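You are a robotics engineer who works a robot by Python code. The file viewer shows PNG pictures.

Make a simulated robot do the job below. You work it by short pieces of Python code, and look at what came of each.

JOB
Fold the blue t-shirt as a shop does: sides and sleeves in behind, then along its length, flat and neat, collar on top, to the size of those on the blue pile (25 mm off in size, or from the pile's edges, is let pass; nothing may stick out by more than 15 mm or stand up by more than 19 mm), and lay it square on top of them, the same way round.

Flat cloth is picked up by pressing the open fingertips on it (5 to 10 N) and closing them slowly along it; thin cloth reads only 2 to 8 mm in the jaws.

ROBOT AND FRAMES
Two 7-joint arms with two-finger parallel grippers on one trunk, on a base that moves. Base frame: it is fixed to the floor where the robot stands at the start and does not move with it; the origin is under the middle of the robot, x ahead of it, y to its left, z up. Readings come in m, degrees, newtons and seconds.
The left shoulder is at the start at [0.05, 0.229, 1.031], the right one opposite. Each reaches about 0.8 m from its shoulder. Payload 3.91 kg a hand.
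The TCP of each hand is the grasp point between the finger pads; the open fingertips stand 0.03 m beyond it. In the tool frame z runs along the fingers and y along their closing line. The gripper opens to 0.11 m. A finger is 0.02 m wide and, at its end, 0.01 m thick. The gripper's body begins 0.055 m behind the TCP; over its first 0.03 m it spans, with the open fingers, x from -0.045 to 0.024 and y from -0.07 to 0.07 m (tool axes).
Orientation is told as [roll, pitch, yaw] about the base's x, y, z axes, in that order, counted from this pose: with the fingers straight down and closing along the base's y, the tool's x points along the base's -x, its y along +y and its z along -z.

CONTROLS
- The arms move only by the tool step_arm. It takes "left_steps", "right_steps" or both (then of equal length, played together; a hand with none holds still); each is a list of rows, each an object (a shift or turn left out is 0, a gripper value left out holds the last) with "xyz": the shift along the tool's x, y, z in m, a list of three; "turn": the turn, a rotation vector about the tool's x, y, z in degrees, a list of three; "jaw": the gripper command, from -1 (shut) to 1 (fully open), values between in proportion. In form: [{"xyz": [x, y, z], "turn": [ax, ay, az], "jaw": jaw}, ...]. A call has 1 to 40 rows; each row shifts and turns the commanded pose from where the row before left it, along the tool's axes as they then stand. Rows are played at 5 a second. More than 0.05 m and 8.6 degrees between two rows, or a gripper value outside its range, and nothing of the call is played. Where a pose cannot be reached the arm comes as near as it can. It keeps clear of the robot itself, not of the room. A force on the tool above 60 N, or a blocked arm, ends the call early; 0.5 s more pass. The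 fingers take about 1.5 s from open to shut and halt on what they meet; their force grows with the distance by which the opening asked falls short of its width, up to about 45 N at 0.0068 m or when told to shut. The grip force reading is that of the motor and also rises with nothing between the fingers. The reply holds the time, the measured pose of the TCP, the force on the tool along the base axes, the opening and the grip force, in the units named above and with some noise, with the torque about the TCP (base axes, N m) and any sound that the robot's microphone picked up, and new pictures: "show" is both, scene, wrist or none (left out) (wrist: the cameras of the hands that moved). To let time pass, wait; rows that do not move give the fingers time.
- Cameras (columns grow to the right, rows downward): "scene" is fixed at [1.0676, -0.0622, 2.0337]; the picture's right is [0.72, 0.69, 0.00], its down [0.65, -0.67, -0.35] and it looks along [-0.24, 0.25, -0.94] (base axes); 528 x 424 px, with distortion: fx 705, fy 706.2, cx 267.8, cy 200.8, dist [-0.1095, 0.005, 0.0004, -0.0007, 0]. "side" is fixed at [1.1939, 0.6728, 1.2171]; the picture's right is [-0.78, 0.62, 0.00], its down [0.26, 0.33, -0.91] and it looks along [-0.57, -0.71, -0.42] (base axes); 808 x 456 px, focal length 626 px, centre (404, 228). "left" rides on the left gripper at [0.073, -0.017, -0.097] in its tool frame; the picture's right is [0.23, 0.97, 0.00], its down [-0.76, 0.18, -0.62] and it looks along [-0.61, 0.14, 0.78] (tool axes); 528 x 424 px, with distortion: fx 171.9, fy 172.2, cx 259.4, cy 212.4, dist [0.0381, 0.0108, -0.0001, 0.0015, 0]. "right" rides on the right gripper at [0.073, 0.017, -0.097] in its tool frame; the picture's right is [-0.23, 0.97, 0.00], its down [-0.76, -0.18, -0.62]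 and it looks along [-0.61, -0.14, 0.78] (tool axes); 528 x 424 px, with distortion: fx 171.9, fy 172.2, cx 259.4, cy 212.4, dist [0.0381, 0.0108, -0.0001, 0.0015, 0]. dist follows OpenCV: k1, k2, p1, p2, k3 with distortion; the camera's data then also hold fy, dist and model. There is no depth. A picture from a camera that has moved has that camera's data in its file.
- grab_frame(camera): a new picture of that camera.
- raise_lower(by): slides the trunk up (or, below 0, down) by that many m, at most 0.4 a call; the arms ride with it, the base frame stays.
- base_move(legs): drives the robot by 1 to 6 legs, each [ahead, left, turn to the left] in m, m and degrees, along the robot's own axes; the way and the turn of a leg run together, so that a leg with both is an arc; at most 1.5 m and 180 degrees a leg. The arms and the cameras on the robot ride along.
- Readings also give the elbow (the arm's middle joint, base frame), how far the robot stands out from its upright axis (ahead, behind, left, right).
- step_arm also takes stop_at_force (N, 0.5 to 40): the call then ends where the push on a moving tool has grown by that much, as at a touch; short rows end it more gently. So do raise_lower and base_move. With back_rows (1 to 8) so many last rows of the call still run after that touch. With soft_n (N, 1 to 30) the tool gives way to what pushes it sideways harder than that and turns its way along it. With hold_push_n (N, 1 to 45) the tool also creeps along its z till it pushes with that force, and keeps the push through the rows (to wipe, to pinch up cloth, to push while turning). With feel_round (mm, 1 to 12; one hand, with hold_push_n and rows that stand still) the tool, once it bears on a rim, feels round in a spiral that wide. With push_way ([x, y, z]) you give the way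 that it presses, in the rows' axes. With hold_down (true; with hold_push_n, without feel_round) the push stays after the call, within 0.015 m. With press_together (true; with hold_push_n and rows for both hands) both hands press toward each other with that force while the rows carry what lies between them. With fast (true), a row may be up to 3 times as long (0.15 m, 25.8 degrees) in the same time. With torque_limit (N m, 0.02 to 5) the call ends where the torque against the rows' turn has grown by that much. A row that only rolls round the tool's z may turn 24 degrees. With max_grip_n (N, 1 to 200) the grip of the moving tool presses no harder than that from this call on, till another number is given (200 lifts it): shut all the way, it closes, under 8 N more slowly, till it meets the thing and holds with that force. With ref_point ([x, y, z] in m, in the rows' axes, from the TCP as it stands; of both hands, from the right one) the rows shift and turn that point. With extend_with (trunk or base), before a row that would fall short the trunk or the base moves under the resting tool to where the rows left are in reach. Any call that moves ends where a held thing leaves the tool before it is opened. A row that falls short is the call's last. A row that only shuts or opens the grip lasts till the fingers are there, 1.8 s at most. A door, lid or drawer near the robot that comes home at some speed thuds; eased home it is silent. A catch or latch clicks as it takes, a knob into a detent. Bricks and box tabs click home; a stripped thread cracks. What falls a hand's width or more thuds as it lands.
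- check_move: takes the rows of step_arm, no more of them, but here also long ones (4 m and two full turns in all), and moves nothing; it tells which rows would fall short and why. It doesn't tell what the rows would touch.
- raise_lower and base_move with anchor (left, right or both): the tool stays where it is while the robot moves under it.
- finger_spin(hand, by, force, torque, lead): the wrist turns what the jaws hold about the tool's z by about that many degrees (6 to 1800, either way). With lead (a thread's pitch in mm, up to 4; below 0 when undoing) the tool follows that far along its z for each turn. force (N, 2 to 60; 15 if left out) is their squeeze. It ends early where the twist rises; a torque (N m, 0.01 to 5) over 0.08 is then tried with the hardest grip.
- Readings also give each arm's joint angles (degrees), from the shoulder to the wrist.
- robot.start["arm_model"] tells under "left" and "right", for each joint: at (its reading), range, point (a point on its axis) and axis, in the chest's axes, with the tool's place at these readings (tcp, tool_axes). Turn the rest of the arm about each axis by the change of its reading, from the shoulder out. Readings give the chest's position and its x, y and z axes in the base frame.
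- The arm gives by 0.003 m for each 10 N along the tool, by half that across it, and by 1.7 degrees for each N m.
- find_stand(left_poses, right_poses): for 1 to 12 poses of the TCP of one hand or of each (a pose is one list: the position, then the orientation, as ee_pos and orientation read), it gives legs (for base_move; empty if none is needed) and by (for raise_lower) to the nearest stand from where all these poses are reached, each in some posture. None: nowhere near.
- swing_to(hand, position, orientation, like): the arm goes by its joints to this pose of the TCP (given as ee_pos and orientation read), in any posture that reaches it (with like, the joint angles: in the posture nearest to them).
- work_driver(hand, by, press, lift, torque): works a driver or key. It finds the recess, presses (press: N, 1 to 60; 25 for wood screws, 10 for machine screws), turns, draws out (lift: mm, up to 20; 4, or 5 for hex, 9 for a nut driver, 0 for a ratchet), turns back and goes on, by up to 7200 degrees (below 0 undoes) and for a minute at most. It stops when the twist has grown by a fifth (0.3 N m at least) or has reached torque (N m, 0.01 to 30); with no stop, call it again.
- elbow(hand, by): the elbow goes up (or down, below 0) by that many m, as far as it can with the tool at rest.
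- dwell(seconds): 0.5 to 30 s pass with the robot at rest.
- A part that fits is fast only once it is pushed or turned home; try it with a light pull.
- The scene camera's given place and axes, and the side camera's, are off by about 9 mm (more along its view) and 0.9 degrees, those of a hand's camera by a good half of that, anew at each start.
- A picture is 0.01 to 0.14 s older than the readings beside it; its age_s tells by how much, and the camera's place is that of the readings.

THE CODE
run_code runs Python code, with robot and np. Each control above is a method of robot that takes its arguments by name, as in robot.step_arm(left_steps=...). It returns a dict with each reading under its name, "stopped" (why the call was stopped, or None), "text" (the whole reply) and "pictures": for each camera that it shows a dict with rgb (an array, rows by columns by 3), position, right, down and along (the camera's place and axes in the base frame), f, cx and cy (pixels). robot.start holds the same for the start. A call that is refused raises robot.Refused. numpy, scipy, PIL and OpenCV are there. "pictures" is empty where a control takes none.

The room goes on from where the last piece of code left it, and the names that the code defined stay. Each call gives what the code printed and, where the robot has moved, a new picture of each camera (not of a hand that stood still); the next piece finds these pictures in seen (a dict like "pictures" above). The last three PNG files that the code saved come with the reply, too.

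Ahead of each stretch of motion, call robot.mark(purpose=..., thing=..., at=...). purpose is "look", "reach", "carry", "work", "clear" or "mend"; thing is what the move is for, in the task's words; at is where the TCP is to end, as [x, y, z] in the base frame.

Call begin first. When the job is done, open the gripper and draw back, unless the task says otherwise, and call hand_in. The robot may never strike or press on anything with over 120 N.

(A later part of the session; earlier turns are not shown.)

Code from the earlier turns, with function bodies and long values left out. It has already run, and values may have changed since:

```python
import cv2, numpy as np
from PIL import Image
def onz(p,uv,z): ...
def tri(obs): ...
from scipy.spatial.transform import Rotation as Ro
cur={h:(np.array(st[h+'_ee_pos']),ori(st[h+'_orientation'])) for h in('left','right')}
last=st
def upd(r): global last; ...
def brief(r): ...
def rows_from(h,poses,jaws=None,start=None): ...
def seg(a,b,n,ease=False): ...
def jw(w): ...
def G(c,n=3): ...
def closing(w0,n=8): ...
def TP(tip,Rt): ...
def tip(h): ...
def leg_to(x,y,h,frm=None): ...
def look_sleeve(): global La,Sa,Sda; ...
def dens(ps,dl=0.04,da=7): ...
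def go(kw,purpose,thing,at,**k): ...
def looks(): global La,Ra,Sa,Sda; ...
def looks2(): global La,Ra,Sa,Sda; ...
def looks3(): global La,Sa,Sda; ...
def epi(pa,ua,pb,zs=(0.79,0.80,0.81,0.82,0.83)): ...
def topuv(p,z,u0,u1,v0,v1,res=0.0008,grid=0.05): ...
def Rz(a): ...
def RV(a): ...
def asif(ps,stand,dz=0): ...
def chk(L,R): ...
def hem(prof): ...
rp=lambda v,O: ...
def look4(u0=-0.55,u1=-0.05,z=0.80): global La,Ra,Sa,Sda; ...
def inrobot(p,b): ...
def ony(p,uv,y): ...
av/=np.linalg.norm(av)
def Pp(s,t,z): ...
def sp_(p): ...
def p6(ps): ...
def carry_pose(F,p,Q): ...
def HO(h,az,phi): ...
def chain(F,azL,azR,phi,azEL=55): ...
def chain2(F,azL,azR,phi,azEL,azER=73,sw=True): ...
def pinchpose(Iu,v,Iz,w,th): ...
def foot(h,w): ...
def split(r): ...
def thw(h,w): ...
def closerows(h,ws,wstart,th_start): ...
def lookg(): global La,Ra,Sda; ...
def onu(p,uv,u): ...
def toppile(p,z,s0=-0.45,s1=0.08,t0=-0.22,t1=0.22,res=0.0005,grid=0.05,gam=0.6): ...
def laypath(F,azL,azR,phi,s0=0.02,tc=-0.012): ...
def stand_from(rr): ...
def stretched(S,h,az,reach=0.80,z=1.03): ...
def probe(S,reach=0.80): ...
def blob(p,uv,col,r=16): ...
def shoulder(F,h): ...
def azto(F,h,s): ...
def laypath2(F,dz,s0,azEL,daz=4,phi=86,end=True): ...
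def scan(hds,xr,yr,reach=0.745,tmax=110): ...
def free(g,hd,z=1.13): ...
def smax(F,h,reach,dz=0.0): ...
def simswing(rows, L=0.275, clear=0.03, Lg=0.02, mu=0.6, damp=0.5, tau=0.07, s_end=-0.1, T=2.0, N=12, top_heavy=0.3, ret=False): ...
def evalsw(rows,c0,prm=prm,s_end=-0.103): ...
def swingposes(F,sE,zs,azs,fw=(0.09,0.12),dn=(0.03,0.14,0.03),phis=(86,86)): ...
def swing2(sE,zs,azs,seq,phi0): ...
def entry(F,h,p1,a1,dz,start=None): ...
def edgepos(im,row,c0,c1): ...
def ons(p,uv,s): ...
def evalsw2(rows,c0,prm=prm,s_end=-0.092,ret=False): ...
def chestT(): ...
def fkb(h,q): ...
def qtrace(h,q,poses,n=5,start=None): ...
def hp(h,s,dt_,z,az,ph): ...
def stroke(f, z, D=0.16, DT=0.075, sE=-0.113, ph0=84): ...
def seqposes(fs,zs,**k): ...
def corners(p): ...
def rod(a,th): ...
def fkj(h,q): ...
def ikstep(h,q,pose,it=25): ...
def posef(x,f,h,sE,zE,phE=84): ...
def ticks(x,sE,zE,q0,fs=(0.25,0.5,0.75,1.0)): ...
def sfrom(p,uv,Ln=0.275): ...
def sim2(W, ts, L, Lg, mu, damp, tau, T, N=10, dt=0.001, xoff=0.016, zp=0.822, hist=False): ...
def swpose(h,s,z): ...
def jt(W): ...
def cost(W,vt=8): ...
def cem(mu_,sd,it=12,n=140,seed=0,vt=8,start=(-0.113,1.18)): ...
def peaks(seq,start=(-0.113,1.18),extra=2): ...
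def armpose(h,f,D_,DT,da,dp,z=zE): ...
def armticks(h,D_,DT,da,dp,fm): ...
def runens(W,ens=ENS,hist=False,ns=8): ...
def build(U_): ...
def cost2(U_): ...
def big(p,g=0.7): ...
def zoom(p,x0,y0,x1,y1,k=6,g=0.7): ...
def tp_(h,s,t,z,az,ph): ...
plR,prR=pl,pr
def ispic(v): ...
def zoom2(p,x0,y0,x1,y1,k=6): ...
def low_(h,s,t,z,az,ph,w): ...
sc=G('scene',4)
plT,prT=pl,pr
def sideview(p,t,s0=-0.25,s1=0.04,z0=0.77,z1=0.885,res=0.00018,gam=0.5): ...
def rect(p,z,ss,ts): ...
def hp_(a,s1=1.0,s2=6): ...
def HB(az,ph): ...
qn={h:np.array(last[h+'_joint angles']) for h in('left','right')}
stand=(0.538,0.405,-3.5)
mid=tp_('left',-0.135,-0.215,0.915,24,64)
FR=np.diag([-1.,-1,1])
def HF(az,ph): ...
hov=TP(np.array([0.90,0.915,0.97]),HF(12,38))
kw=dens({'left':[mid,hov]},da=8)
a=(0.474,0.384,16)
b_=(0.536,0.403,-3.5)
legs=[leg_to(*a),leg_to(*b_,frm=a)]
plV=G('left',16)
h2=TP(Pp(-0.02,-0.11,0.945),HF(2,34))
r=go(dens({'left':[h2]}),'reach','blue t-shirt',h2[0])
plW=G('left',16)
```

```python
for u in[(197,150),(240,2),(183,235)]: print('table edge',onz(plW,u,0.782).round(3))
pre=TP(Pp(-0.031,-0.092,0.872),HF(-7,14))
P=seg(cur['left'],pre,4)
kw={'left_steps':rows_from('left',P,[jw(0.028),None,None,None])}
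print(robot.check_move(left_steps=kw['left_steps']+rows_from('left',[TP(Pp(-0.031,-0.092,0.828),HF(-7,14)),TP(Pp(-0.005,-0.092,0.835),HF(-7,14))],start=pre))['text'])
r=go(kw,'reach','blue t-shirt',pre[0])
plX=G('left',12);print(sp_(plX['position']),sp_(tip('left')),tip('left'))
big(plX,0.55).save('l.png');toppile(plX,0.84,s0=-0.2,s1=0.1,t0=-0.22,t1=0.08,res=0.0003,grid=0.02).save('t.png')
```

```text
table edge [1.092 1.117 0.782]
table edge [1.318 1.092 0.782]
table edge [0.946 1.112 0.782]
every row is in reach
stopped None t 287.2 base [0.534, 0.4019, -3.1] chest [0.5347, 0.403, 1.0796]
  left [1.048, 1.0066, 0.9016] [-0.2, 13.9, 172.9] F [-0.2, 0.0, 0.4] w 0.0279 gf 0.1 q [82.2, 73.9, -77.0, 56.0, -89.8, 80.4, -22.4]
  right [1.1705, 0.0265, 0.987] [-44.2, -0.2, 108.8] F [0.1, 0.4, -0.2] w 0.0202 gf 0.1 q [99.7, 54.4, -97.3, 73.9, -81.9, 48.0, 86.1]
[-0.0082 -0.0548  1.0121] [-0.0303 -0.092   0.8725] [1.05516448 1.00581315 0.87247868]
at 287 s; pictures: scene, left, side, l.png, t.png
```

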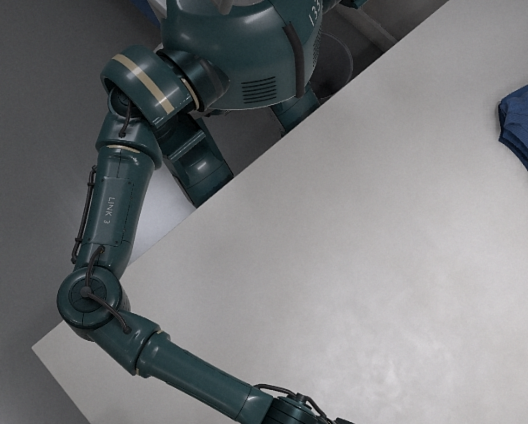

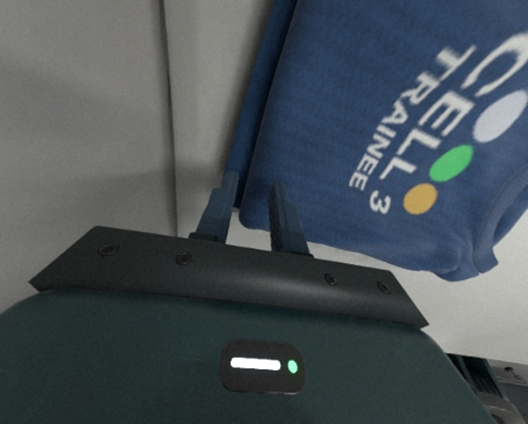

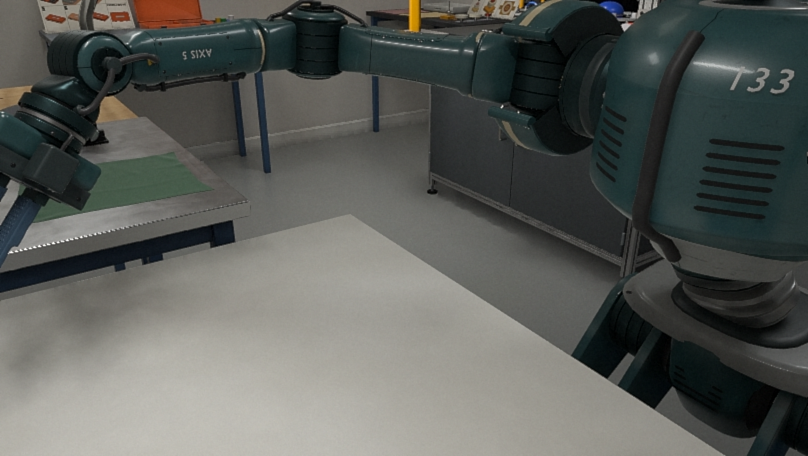

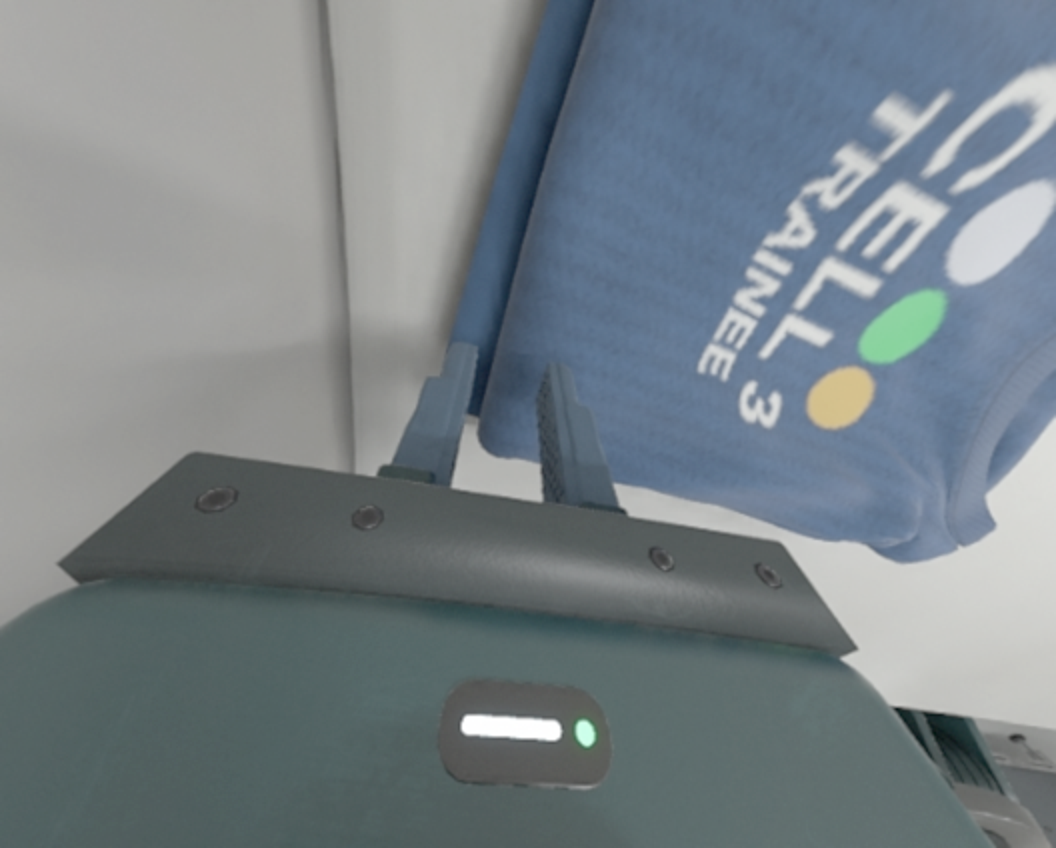

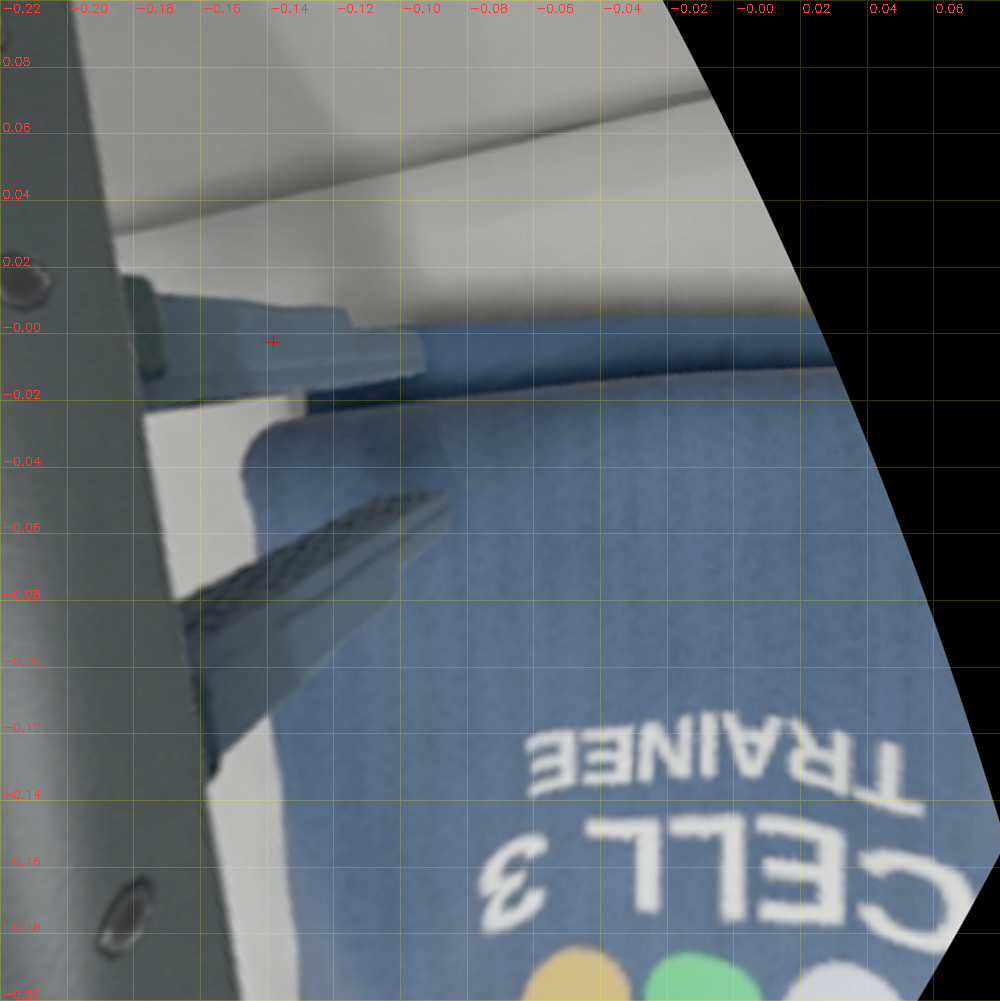

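```python
F0l=np.array(last['left_wrist_force'])
P=[TP(Pp(-0.033,-0.092,z),HF(-7,14)) for z in(0.858,0.848,0.842,0.837,0.832,0.828,0.825)]
r=go({'left_steps':rows_from('left',P)},'reach','blue t-shirt',P[-1][0],stop_at_force=5.5)
print(sp_(tip('left')),np.array(r['left_wrist_force'])-F0l)
plY=G('left',8);zoom(plY,160,80,380,270,5,0.5).save('l.png')
```

```text
stopped stopped in row 7 (left hand): the force on the tool changed by as much as was asked; the commanded pose now lies on the row's line, as far along as the tool got t 289.8 base [0.5341, 0.4019, -3.1] chest [0.5345, 0.4028, 1.0796]
  left [1.0476, 1.004, 0.8632] [0.0, 14.3, 173.0] F [-0.2, 0.0, 2.9] w 0.0279 gf 0.1 q [80.1, 74.2, -82.6, 56.6, -85.6, 73.5, -22.4]
  right [1.1703, 0.0263, 0.9868] [-44.2, -0.2, 108.8] F [0.2, 0.1, -0.5] w 0.0202 gf 0.1 q [99.6, 54.4, -97.3, 73.9, -81.9, 48.0, 86.1]
[-0.0329 -0.0914  0.8341] [0.  0.  2.5]
at 290 s; pictures: scene, left, side, l.png
```

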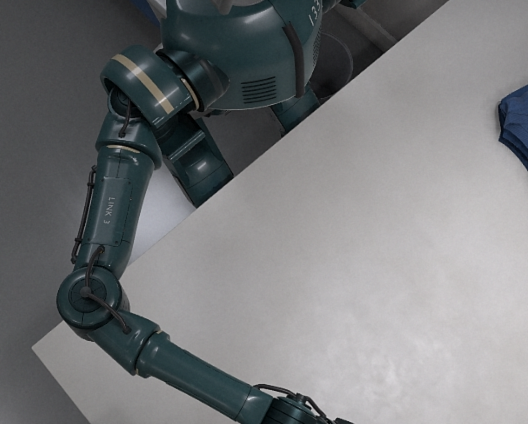

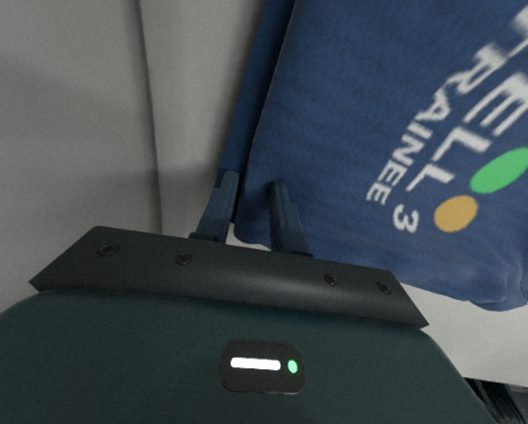

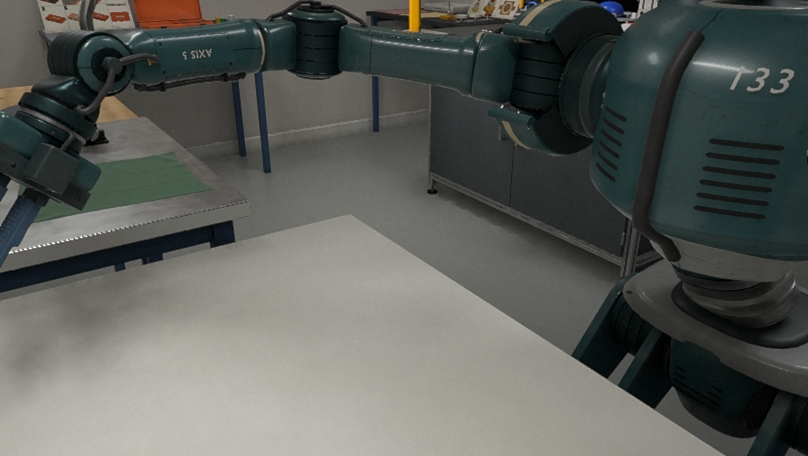

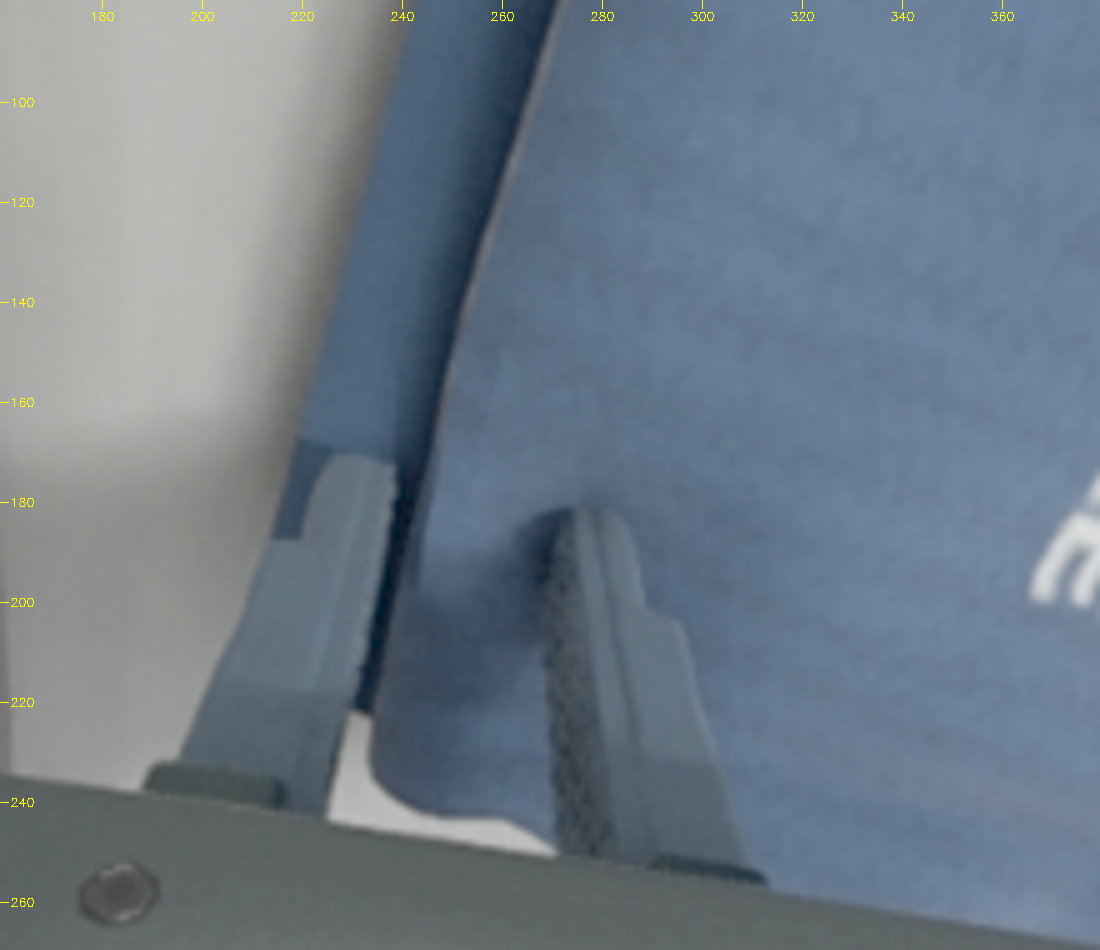

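```python
Q=cur['left'][1];fw=Q.T@(av*0.0008)
rows=[{},{}]+[dict(x,xyz=[float(v) for v in fw]) for x in closing(0.028,6)]+[{},{}]
robot.mark(purpose='reach',thing='blue t-shirt',at=[float(v) for v in cur['left'][0]+av*0.005])
r=upd(robot.step_arm(left_steps=rows,hold_push_n=7,max_grip_n=35));brief(r);print(sp_(tip('left')))
plY=G('left',8);zoom(plY,160,60,420,290,4,0.5).save('l.png');toppile(plY,0.84,s0=-0.2,s1=0.1,t0=-0.22,t1=0.08,res=0.0003,grid=0.02).save('t.png')
```

```text
stopped None t 292.1 base [0.534, 0.4019, -3.1] chest [0.534, 0.4019, 1.0797]
  left [1.0498, 1.0066, 0.8622] [0.6, 14.4, 172.9] F [-1.2, -4.1, 7.4] w 0.0053 gf 43.2 q [79.8, 73.1, -82.3, 53.9, -84.7, 73.8, -24.4]
  right [1.1698, 0.0259, 0.9867] [-44.2, -0.2, 108.8] F [0.3, 0.0, -0.7] w 0.0202 gf 0.0 q [99.6, 54.4, -97.3, 73.9, -81.9, 48.0, 86.1]
[-0.0301 -0.09    0.8331]
at 292 s; pictures: scene, left, side, l.png, t.png
```

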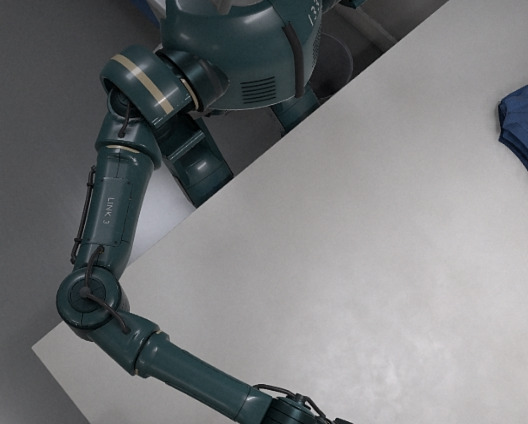

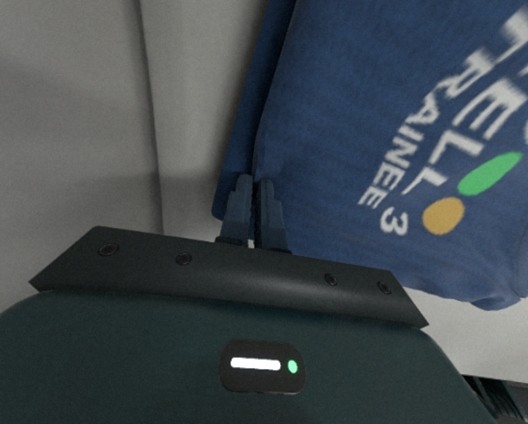

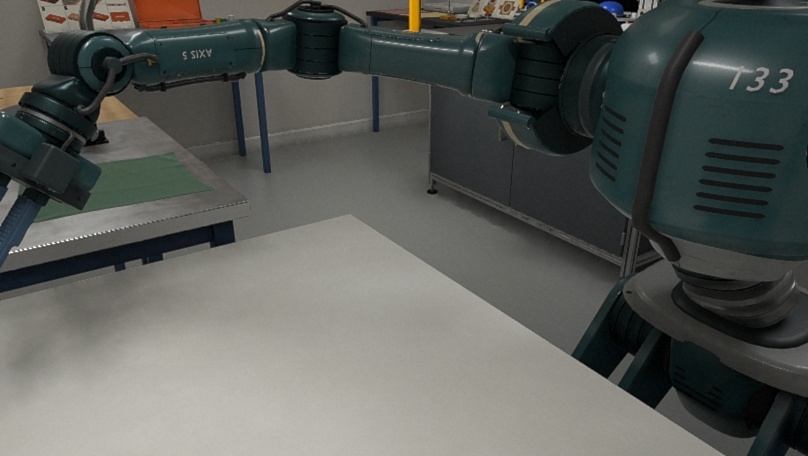

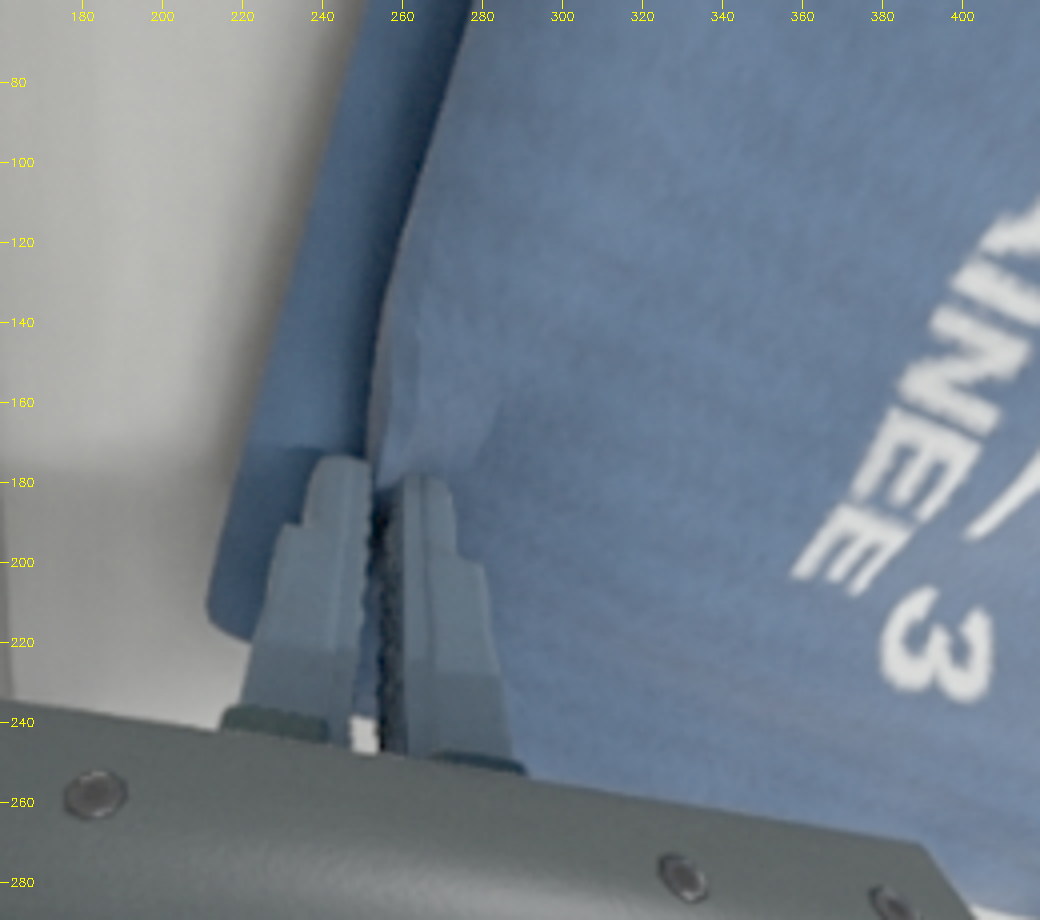

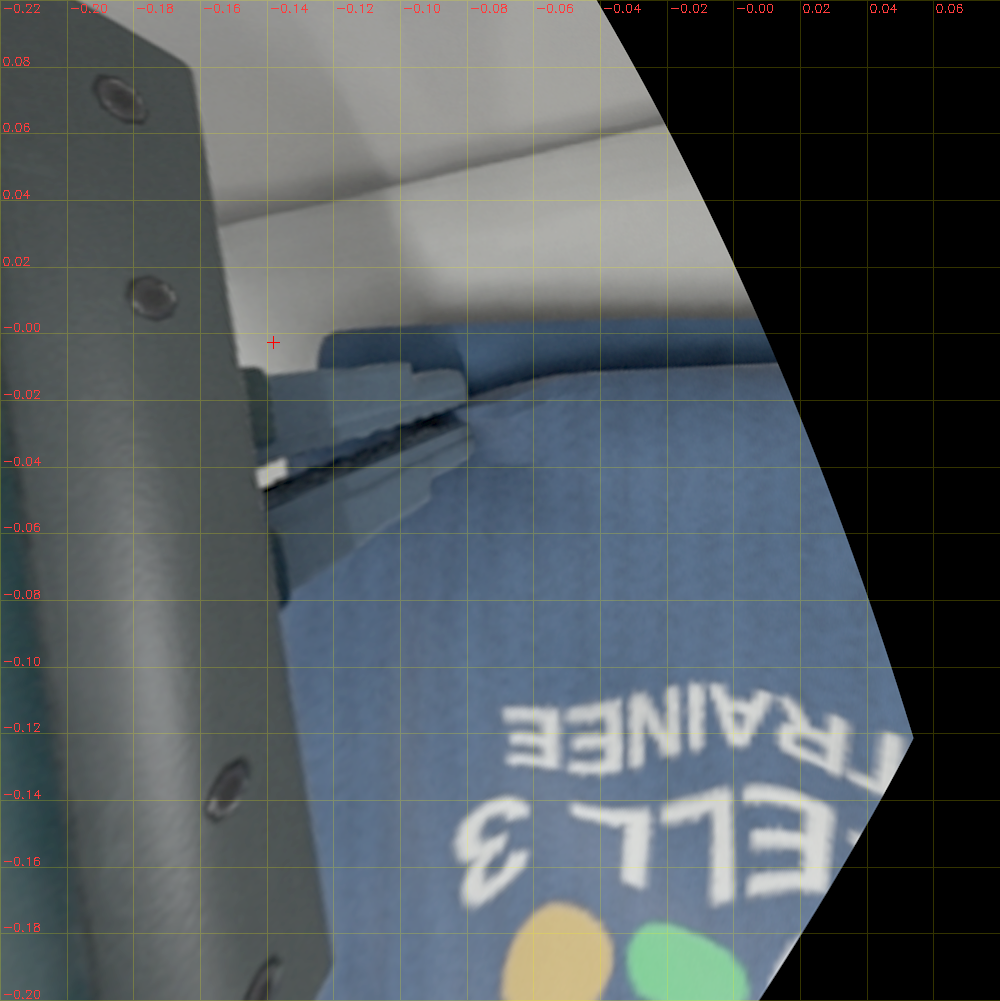

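```python
scA=G('scene',6)
def leanA(Q,deg):
    ax=Rz(-7)@np.array([1.,0,0]);return Ro.from_rotvec(ax*np.radians(deg)).as_matrix()@Q
print(leanA(HF(-7,14),20)[:,2])
P=[TP(Pp(s,-0.091,z),leanA(HF(-7,14),d)) for s,z,d in[(-0.029,0.838,3),(-0.023,0.839,7),(-0.017,0.839,11),(-0.011,0.839,15)]]
r=go({'left_steps':rows_from('left',P)},'work','blue t-shirt',P[-1][0]);print(sp_(tip('left')))
plY=G('left',8);scB=G('scene',6)
big(plY,0.55).save('l.png');toppile(plY,0.845,s0=-0.4,s1=0.06,t0=-0.2,t1=0.18,res=0.0005,grid=0.05).save('t.png')
Image.fromarray(np.hstack([np.array(zoom(p,480,70,528,170,9,0.5)) for p in(sc,scA,scB)])).save('s.png')
```

```text
[ 0.28056229  0.29990418 -0.91177973]
stopped None t 293.3 base [0.5341, 0.4019, -3.1] chest [0.5344, 0.4024, 1.0797]
  left [1.0534, 1.019, 0.8657] [-15.5, 13.2, 169.3] F [-0.2, -2.7, 2.9] w 0.005 gf 42.9 q [81.0, 75.7, -85.1, 65.0, -101.8, 68.7, -13.8]
  right [1.1702, 0.0263, 0.9868] [-44.2, -0.2, 108.8] F [0.4, -0.1, -0.5] w 0.0202 gf 0.0 q [99.7, 54.4, -97.3, 73.9, -81.9, 48.0, 86.1]
[-0.0095 -0.0918  0.8376]
at 293 s; pictures: scene, left, side, l.png, t.png, s.png
```

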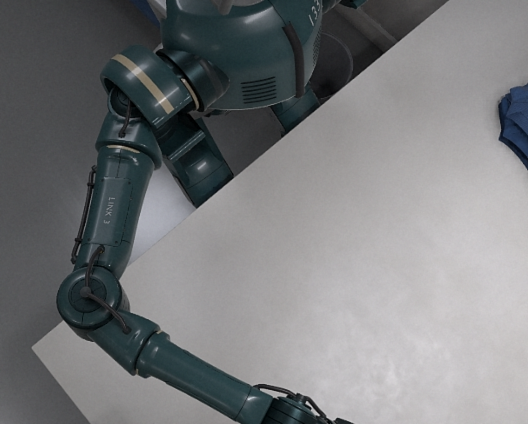

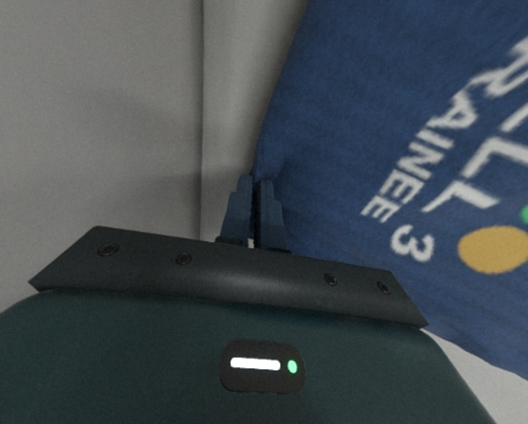

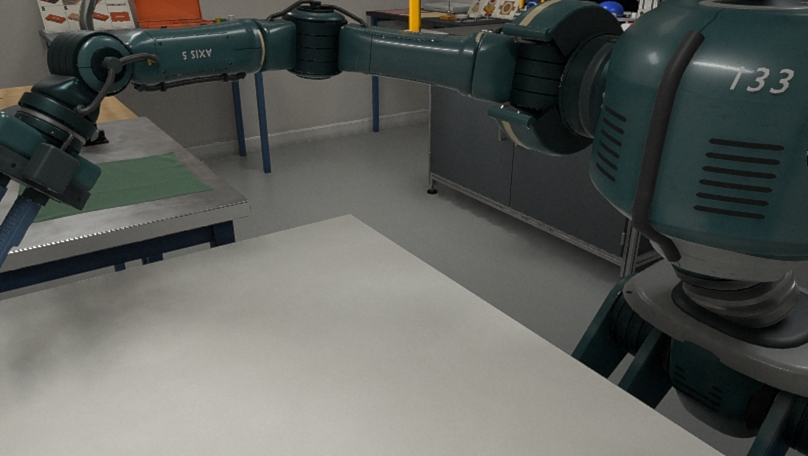

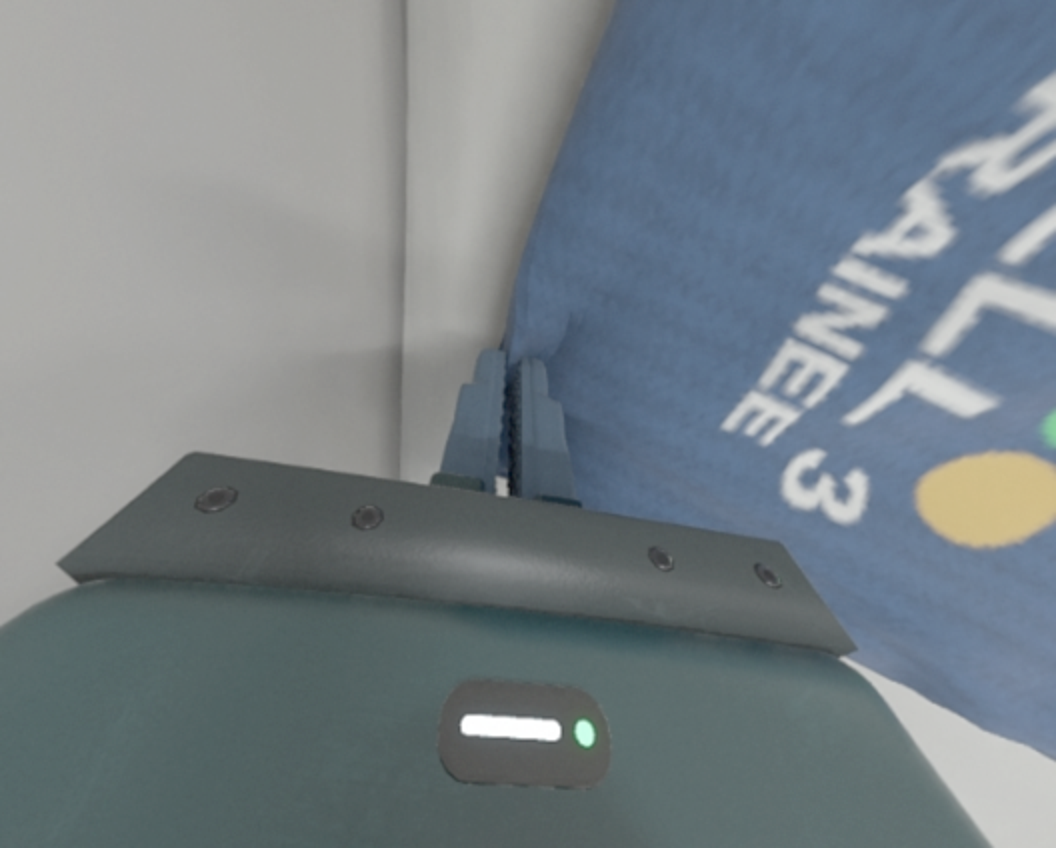

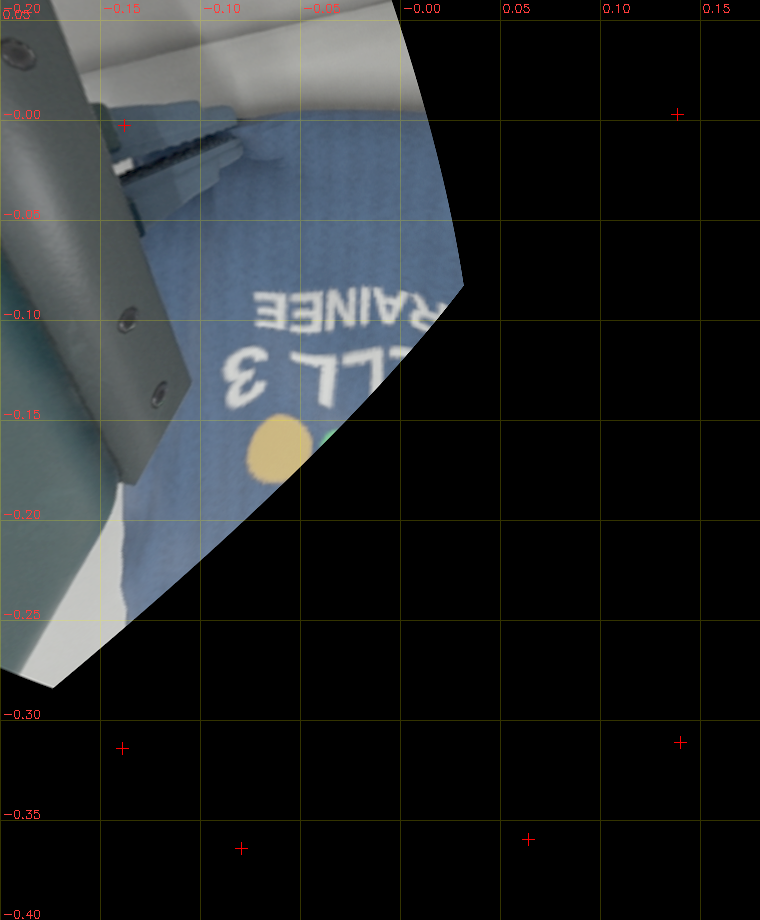

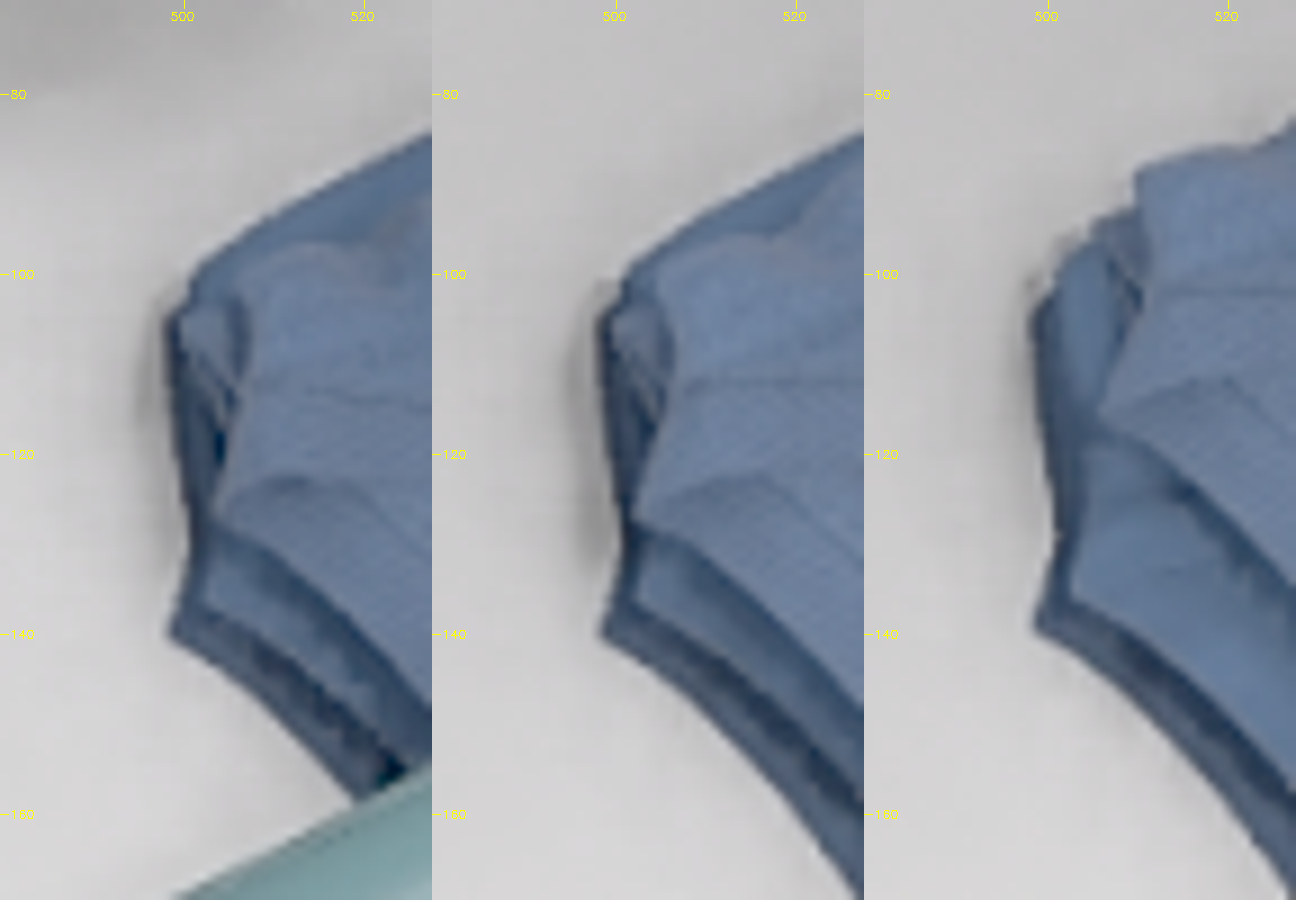

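```python
for nm,obs_ in[('tipN',[(plT,(380,108)),(sc,(503.3,127.3)),(plV,(380,207))]),('tipN L only',[(plT,(380,108)),(plV,(380,207))]),('tipN T+sc',[(plT,(380,108)),(sc,(503.3,127.3))]),('pile tip',[(plR,(408,97)),(sc,(502,136.5))]),('hemN',[(plT,(354,156)),(sc,(499.5,105))]),('hemN',[(plT,(354,156)),(plV,(352,221))]),('tipF',[(prT,(411,139)),(plV,(424,152))])]:
    X,e=tri(obs_);print(nm,sp_(X),e)
for z in(0.815,0.825,0.835):
    print(z,'tip before',sp_(onz(scA,(502,127.5),z))[:2],'now',sp_(onz(scB,(505.5,115.5),z))[:2],'hem before',sp_(onz(scA,(499.5,105),z))[:2],'now',sp_(onz(scB,(504.5,94),z))[:2],'sh corner',sp_(onz(scB,(509.5,88.5),z+0.01))[:2])
print('pile',sp_(onz(scB,(502,136.5),0.806)),sp_(onz(scB,(501,101),0.812)),sp_(onz(scA,(527,84),0.815)))
```

```text
tipN [-0.3545 -0.0813  0.8308] [0.0049, 0.0052, 0.0054]
tipN L only [-0.3509 -0.0827  0.8378] [0.0033, 0.0033]
tipN T+sc [-0.3495 -0.0846  0.8151] [0.0022, 0.0022]
pile tip [-0.3508 -0.0755  0.7915] [0.002, 0.002]
hemN [-0.3227 -0.1304  0.8077] [0.0019, 0.0019]
hemN [-0.3289 -0.1277  0.8316] [0.0005, 0.0005]
tipF [-0.3638  0.0611  0.8209] [0.0029, 0.0029]
0.815 tip before [-0.3538 -0.0869] now [-0.3318 -0.1049] hem before [-0.3284 -0.1296] now [-0.3044 -0.1449] sh corner [-0.294 -0.147]
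0.825 tip before [-0.3595 -0.0843] now [-0.3377 -0.1021] hem before [-0.3343 -0.1267] now [-0.3105 -0.1418] sh corner [-0.3003 -0.1438]
0.835 tip before [-0.3652 -0.0817] now [-0.3436 -0.0994] hem before [-0.3402 -0.1237] now [-0.3167 -0.1387] sh corner [-0.3066 -0.1407]
pile [-0.3604 -0.0734  0.806 ] [-0.3185 -0.1364  0.812 ] [-0.2496 -0.1411  0.815 ]
at 293 s; pictures: none, as the robot has not moved
```

```python
P=[TP(Pp(s,-0.092,z),leanA(HF(-7,14),d)) for s,z,d in[(-0.012,0.844,12),(-0.018,0.847,8),(-0.024,0.848,4),(-0.028,0.848,0)]]
r=go({'left_steps':rows_from('left',P)},'work','blue t-shirt',P[-1][0]);print(sp_(tip('left')))
plY=G('left',8);scC=G('scene',6)
big(plY,0.55).save('l.png');toppile(plY,0.845,s0=-0.4,s1=0.06,t0=-0.2,t1=0.18,res=0.0005,grid=0.05).save('t.png')
Image.fromarray(np.hstack([np.array(zoom(p,480,70,528,170,9,0.5)) for p in(scA,scB,scC)])).save('s.png')
```

```text
stopped None t 294.5 base [0.5341, 0.4019, -3.1] chest [0.5347, 0.4031, 1.0797]
  left [1.0486, 1.0106, 0.8756] [-0.4, 13.8, 173.3] F [0.5, 0.8, 0.6] w 0.0048 gf 41.6 q [81.2, 73.5, -81.1, 54.7, -87.2, 76.0, -23.1]
  right [1.1703, 0.0268, 0.9869] [-44.2, -0.2, 108.8] F [0.5, -0.1, 0.1] w 0.0202 gf 0.0 q [99.7, 54.4, -97.3, 73.9, -81.9, 48.0, 86.1]
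[-0.0261 -0.0927  0.8465]
at 295 s; pictures: scene, left, side, l.png, t.png, s.png
```

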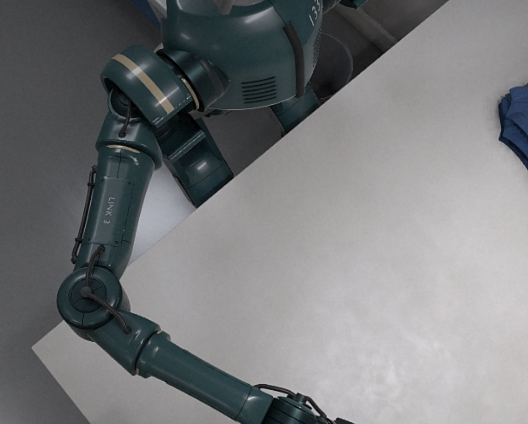

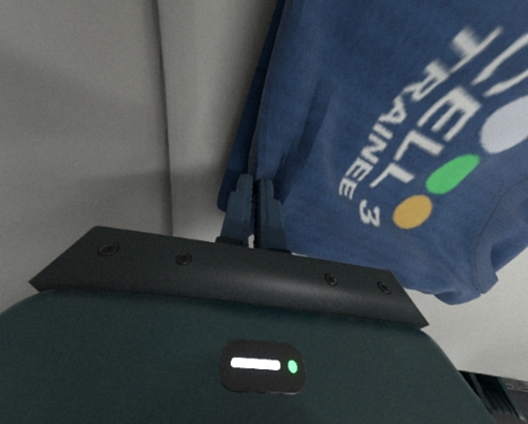

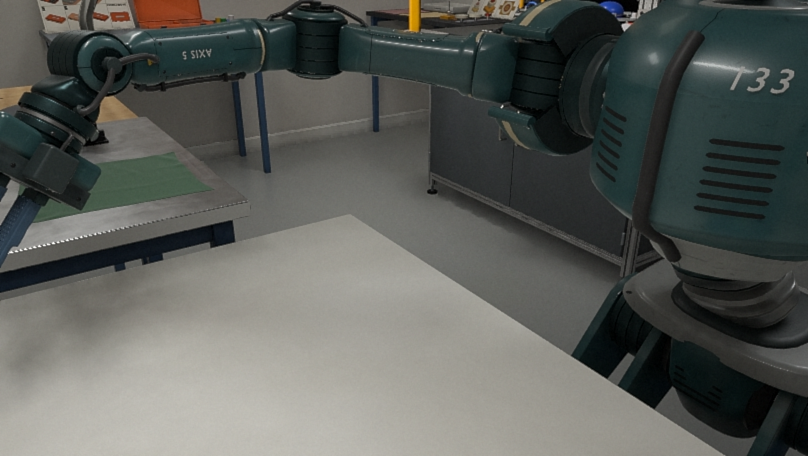

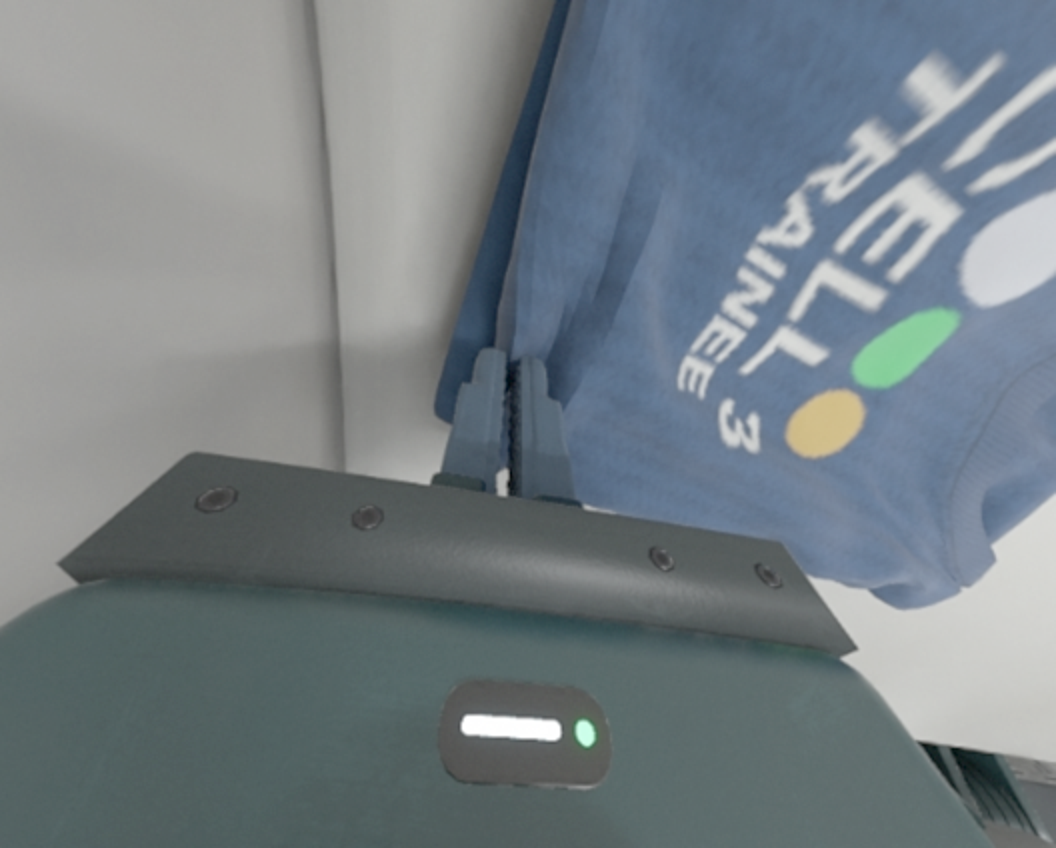

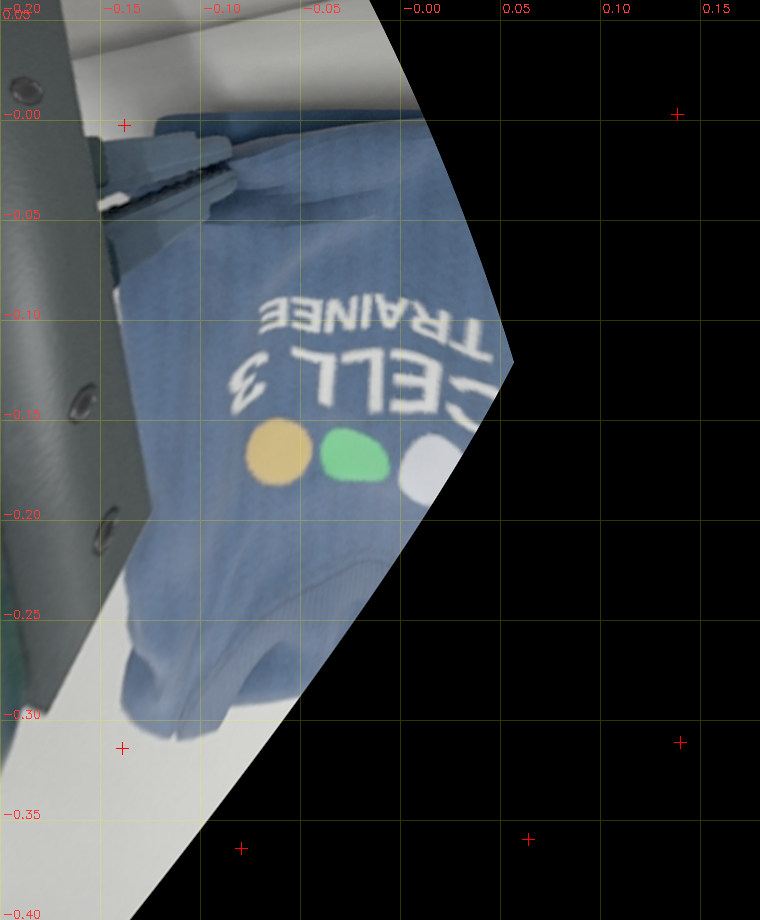

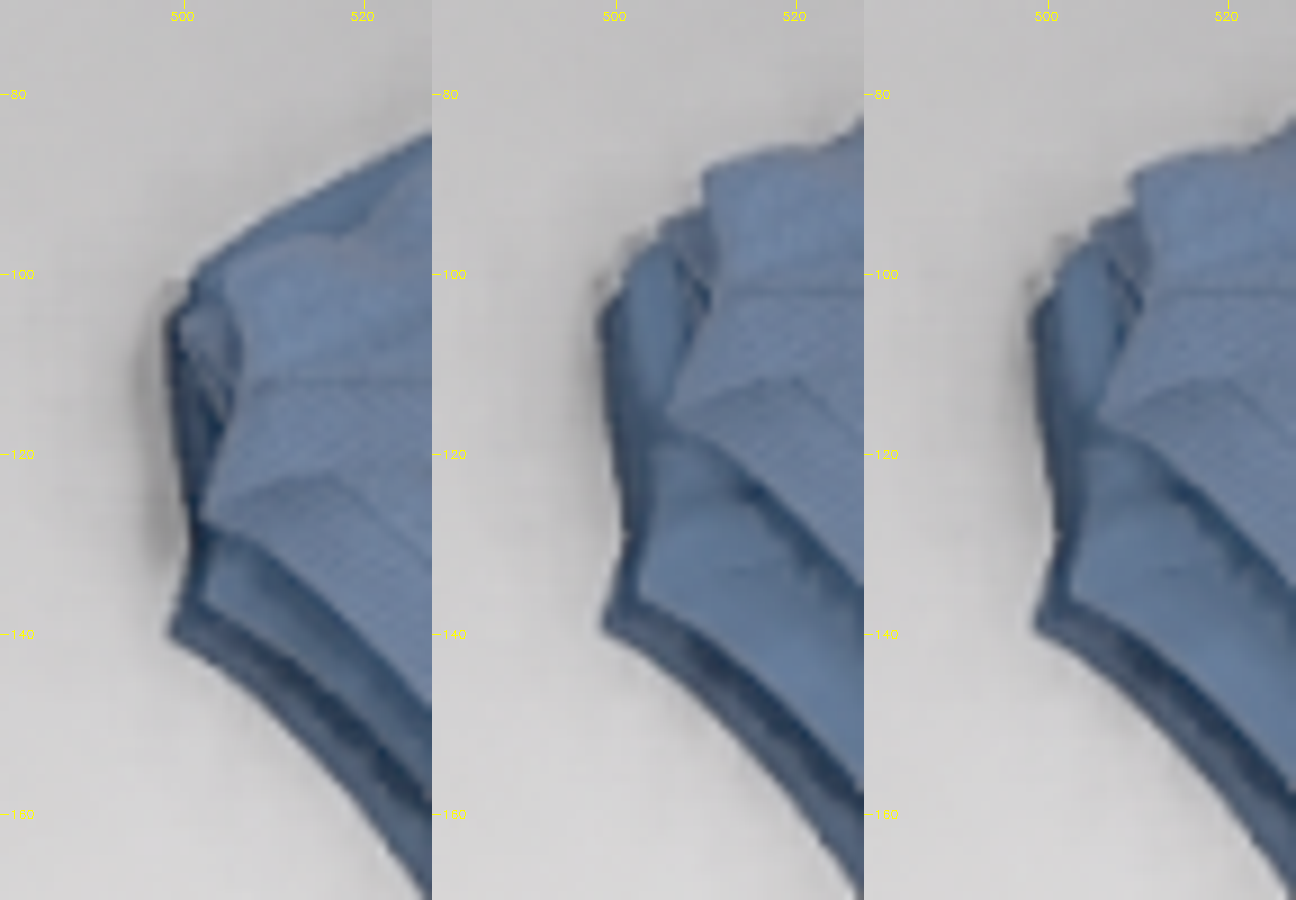

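```python
P=[TP(Pp(s,-0.092,z),leanA(HF(-7,14),d)) for s,z,d in[(-0.02,0.845,7),(-0.013,0.841,14),(-0.008,0.839,20)]]
kw={'left_steps':rows_from('left',P)+[{'jaw':float(jw(0.02))}]}
r=go(kw,'work','blue t-shirt',P[-1][0])
P=[TP(Pp(-0.012,-0.095,0.856),leanA(HF(-7,15),19)),TP(Pp(-0.025,-0.10,0.885),leanA(HF(-6,19),14)),TP(Pp(-0.045,-0.108,0.92),leanA(HF(-4,25),8)),TP(Pp(-0.07,-0.115,0.95),leanA(HF(-2,31),3)),TP(Pp(-0.10,-0.12,0.97),HF(0,36))]
r=go({'left_steps':rows_from('left',P)},'clear','blue t-shirt',P[-1][0])
plZ=G('left',16);scC=G('scene',6);print(sp_(plZ['position']))
zoom(plZ,190,10,480,290,4,0.55).save('l.png');toppile(plZ,0.84,s0=-0.42,s1=0.06,t0=-0.2,t1=0.2,res=0.0004,grid=0.05).save('t.png')
```

```text
stopped None t 295.8 base [0.5341, 0.4019, -3.1] chest [0.5346, 0.403, 1.0797]
  left [1.0531, 1.0178, 0.8668] [-20.8, 13.4, 168.0] F [-0.2, 0.8, 2.0] w 0.0196 gf 0.1 q [80.1, 77.1, -85.0, 70.2, -108.3, 67.3, -9.0]
  right [1.1702, 0.0267, 0.9868] [-44.2, -0.2, 108.8] F [0.3, 0.1, -0.3] w 0.0202 gf 0.0 q [99.7, 54.4, -97.3, 73.9, -81.9, 48.0, 86.1]
stopped None t 297.4 base [0.5341, 0.4019, -3.1] chest [0.5346, 0.4031, 1.0797]
  left [0.9901, 0.9479, 0.994] [0.3, 35.9, -179.8] F [0.0, -0.1, 0.3] w 0.0197 gf 0.2 q [85.9, 99.4, -74.3, 97.8, -88.8, 65.6, 2.2]
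  right [1.1703, 0.0267, 0.9868] [-44.2, -0.2, 108.8] F [0.3, 0.2, -0.1] w 0.0202 gf 0.1 q [99.6, 54.4, -97.3, 73.9, -81.9, 48.0, 86.1]
[-0.088  -0.1391  1.1142]
at 297 s; pictures: scene, left, side, l.png, t.png
```

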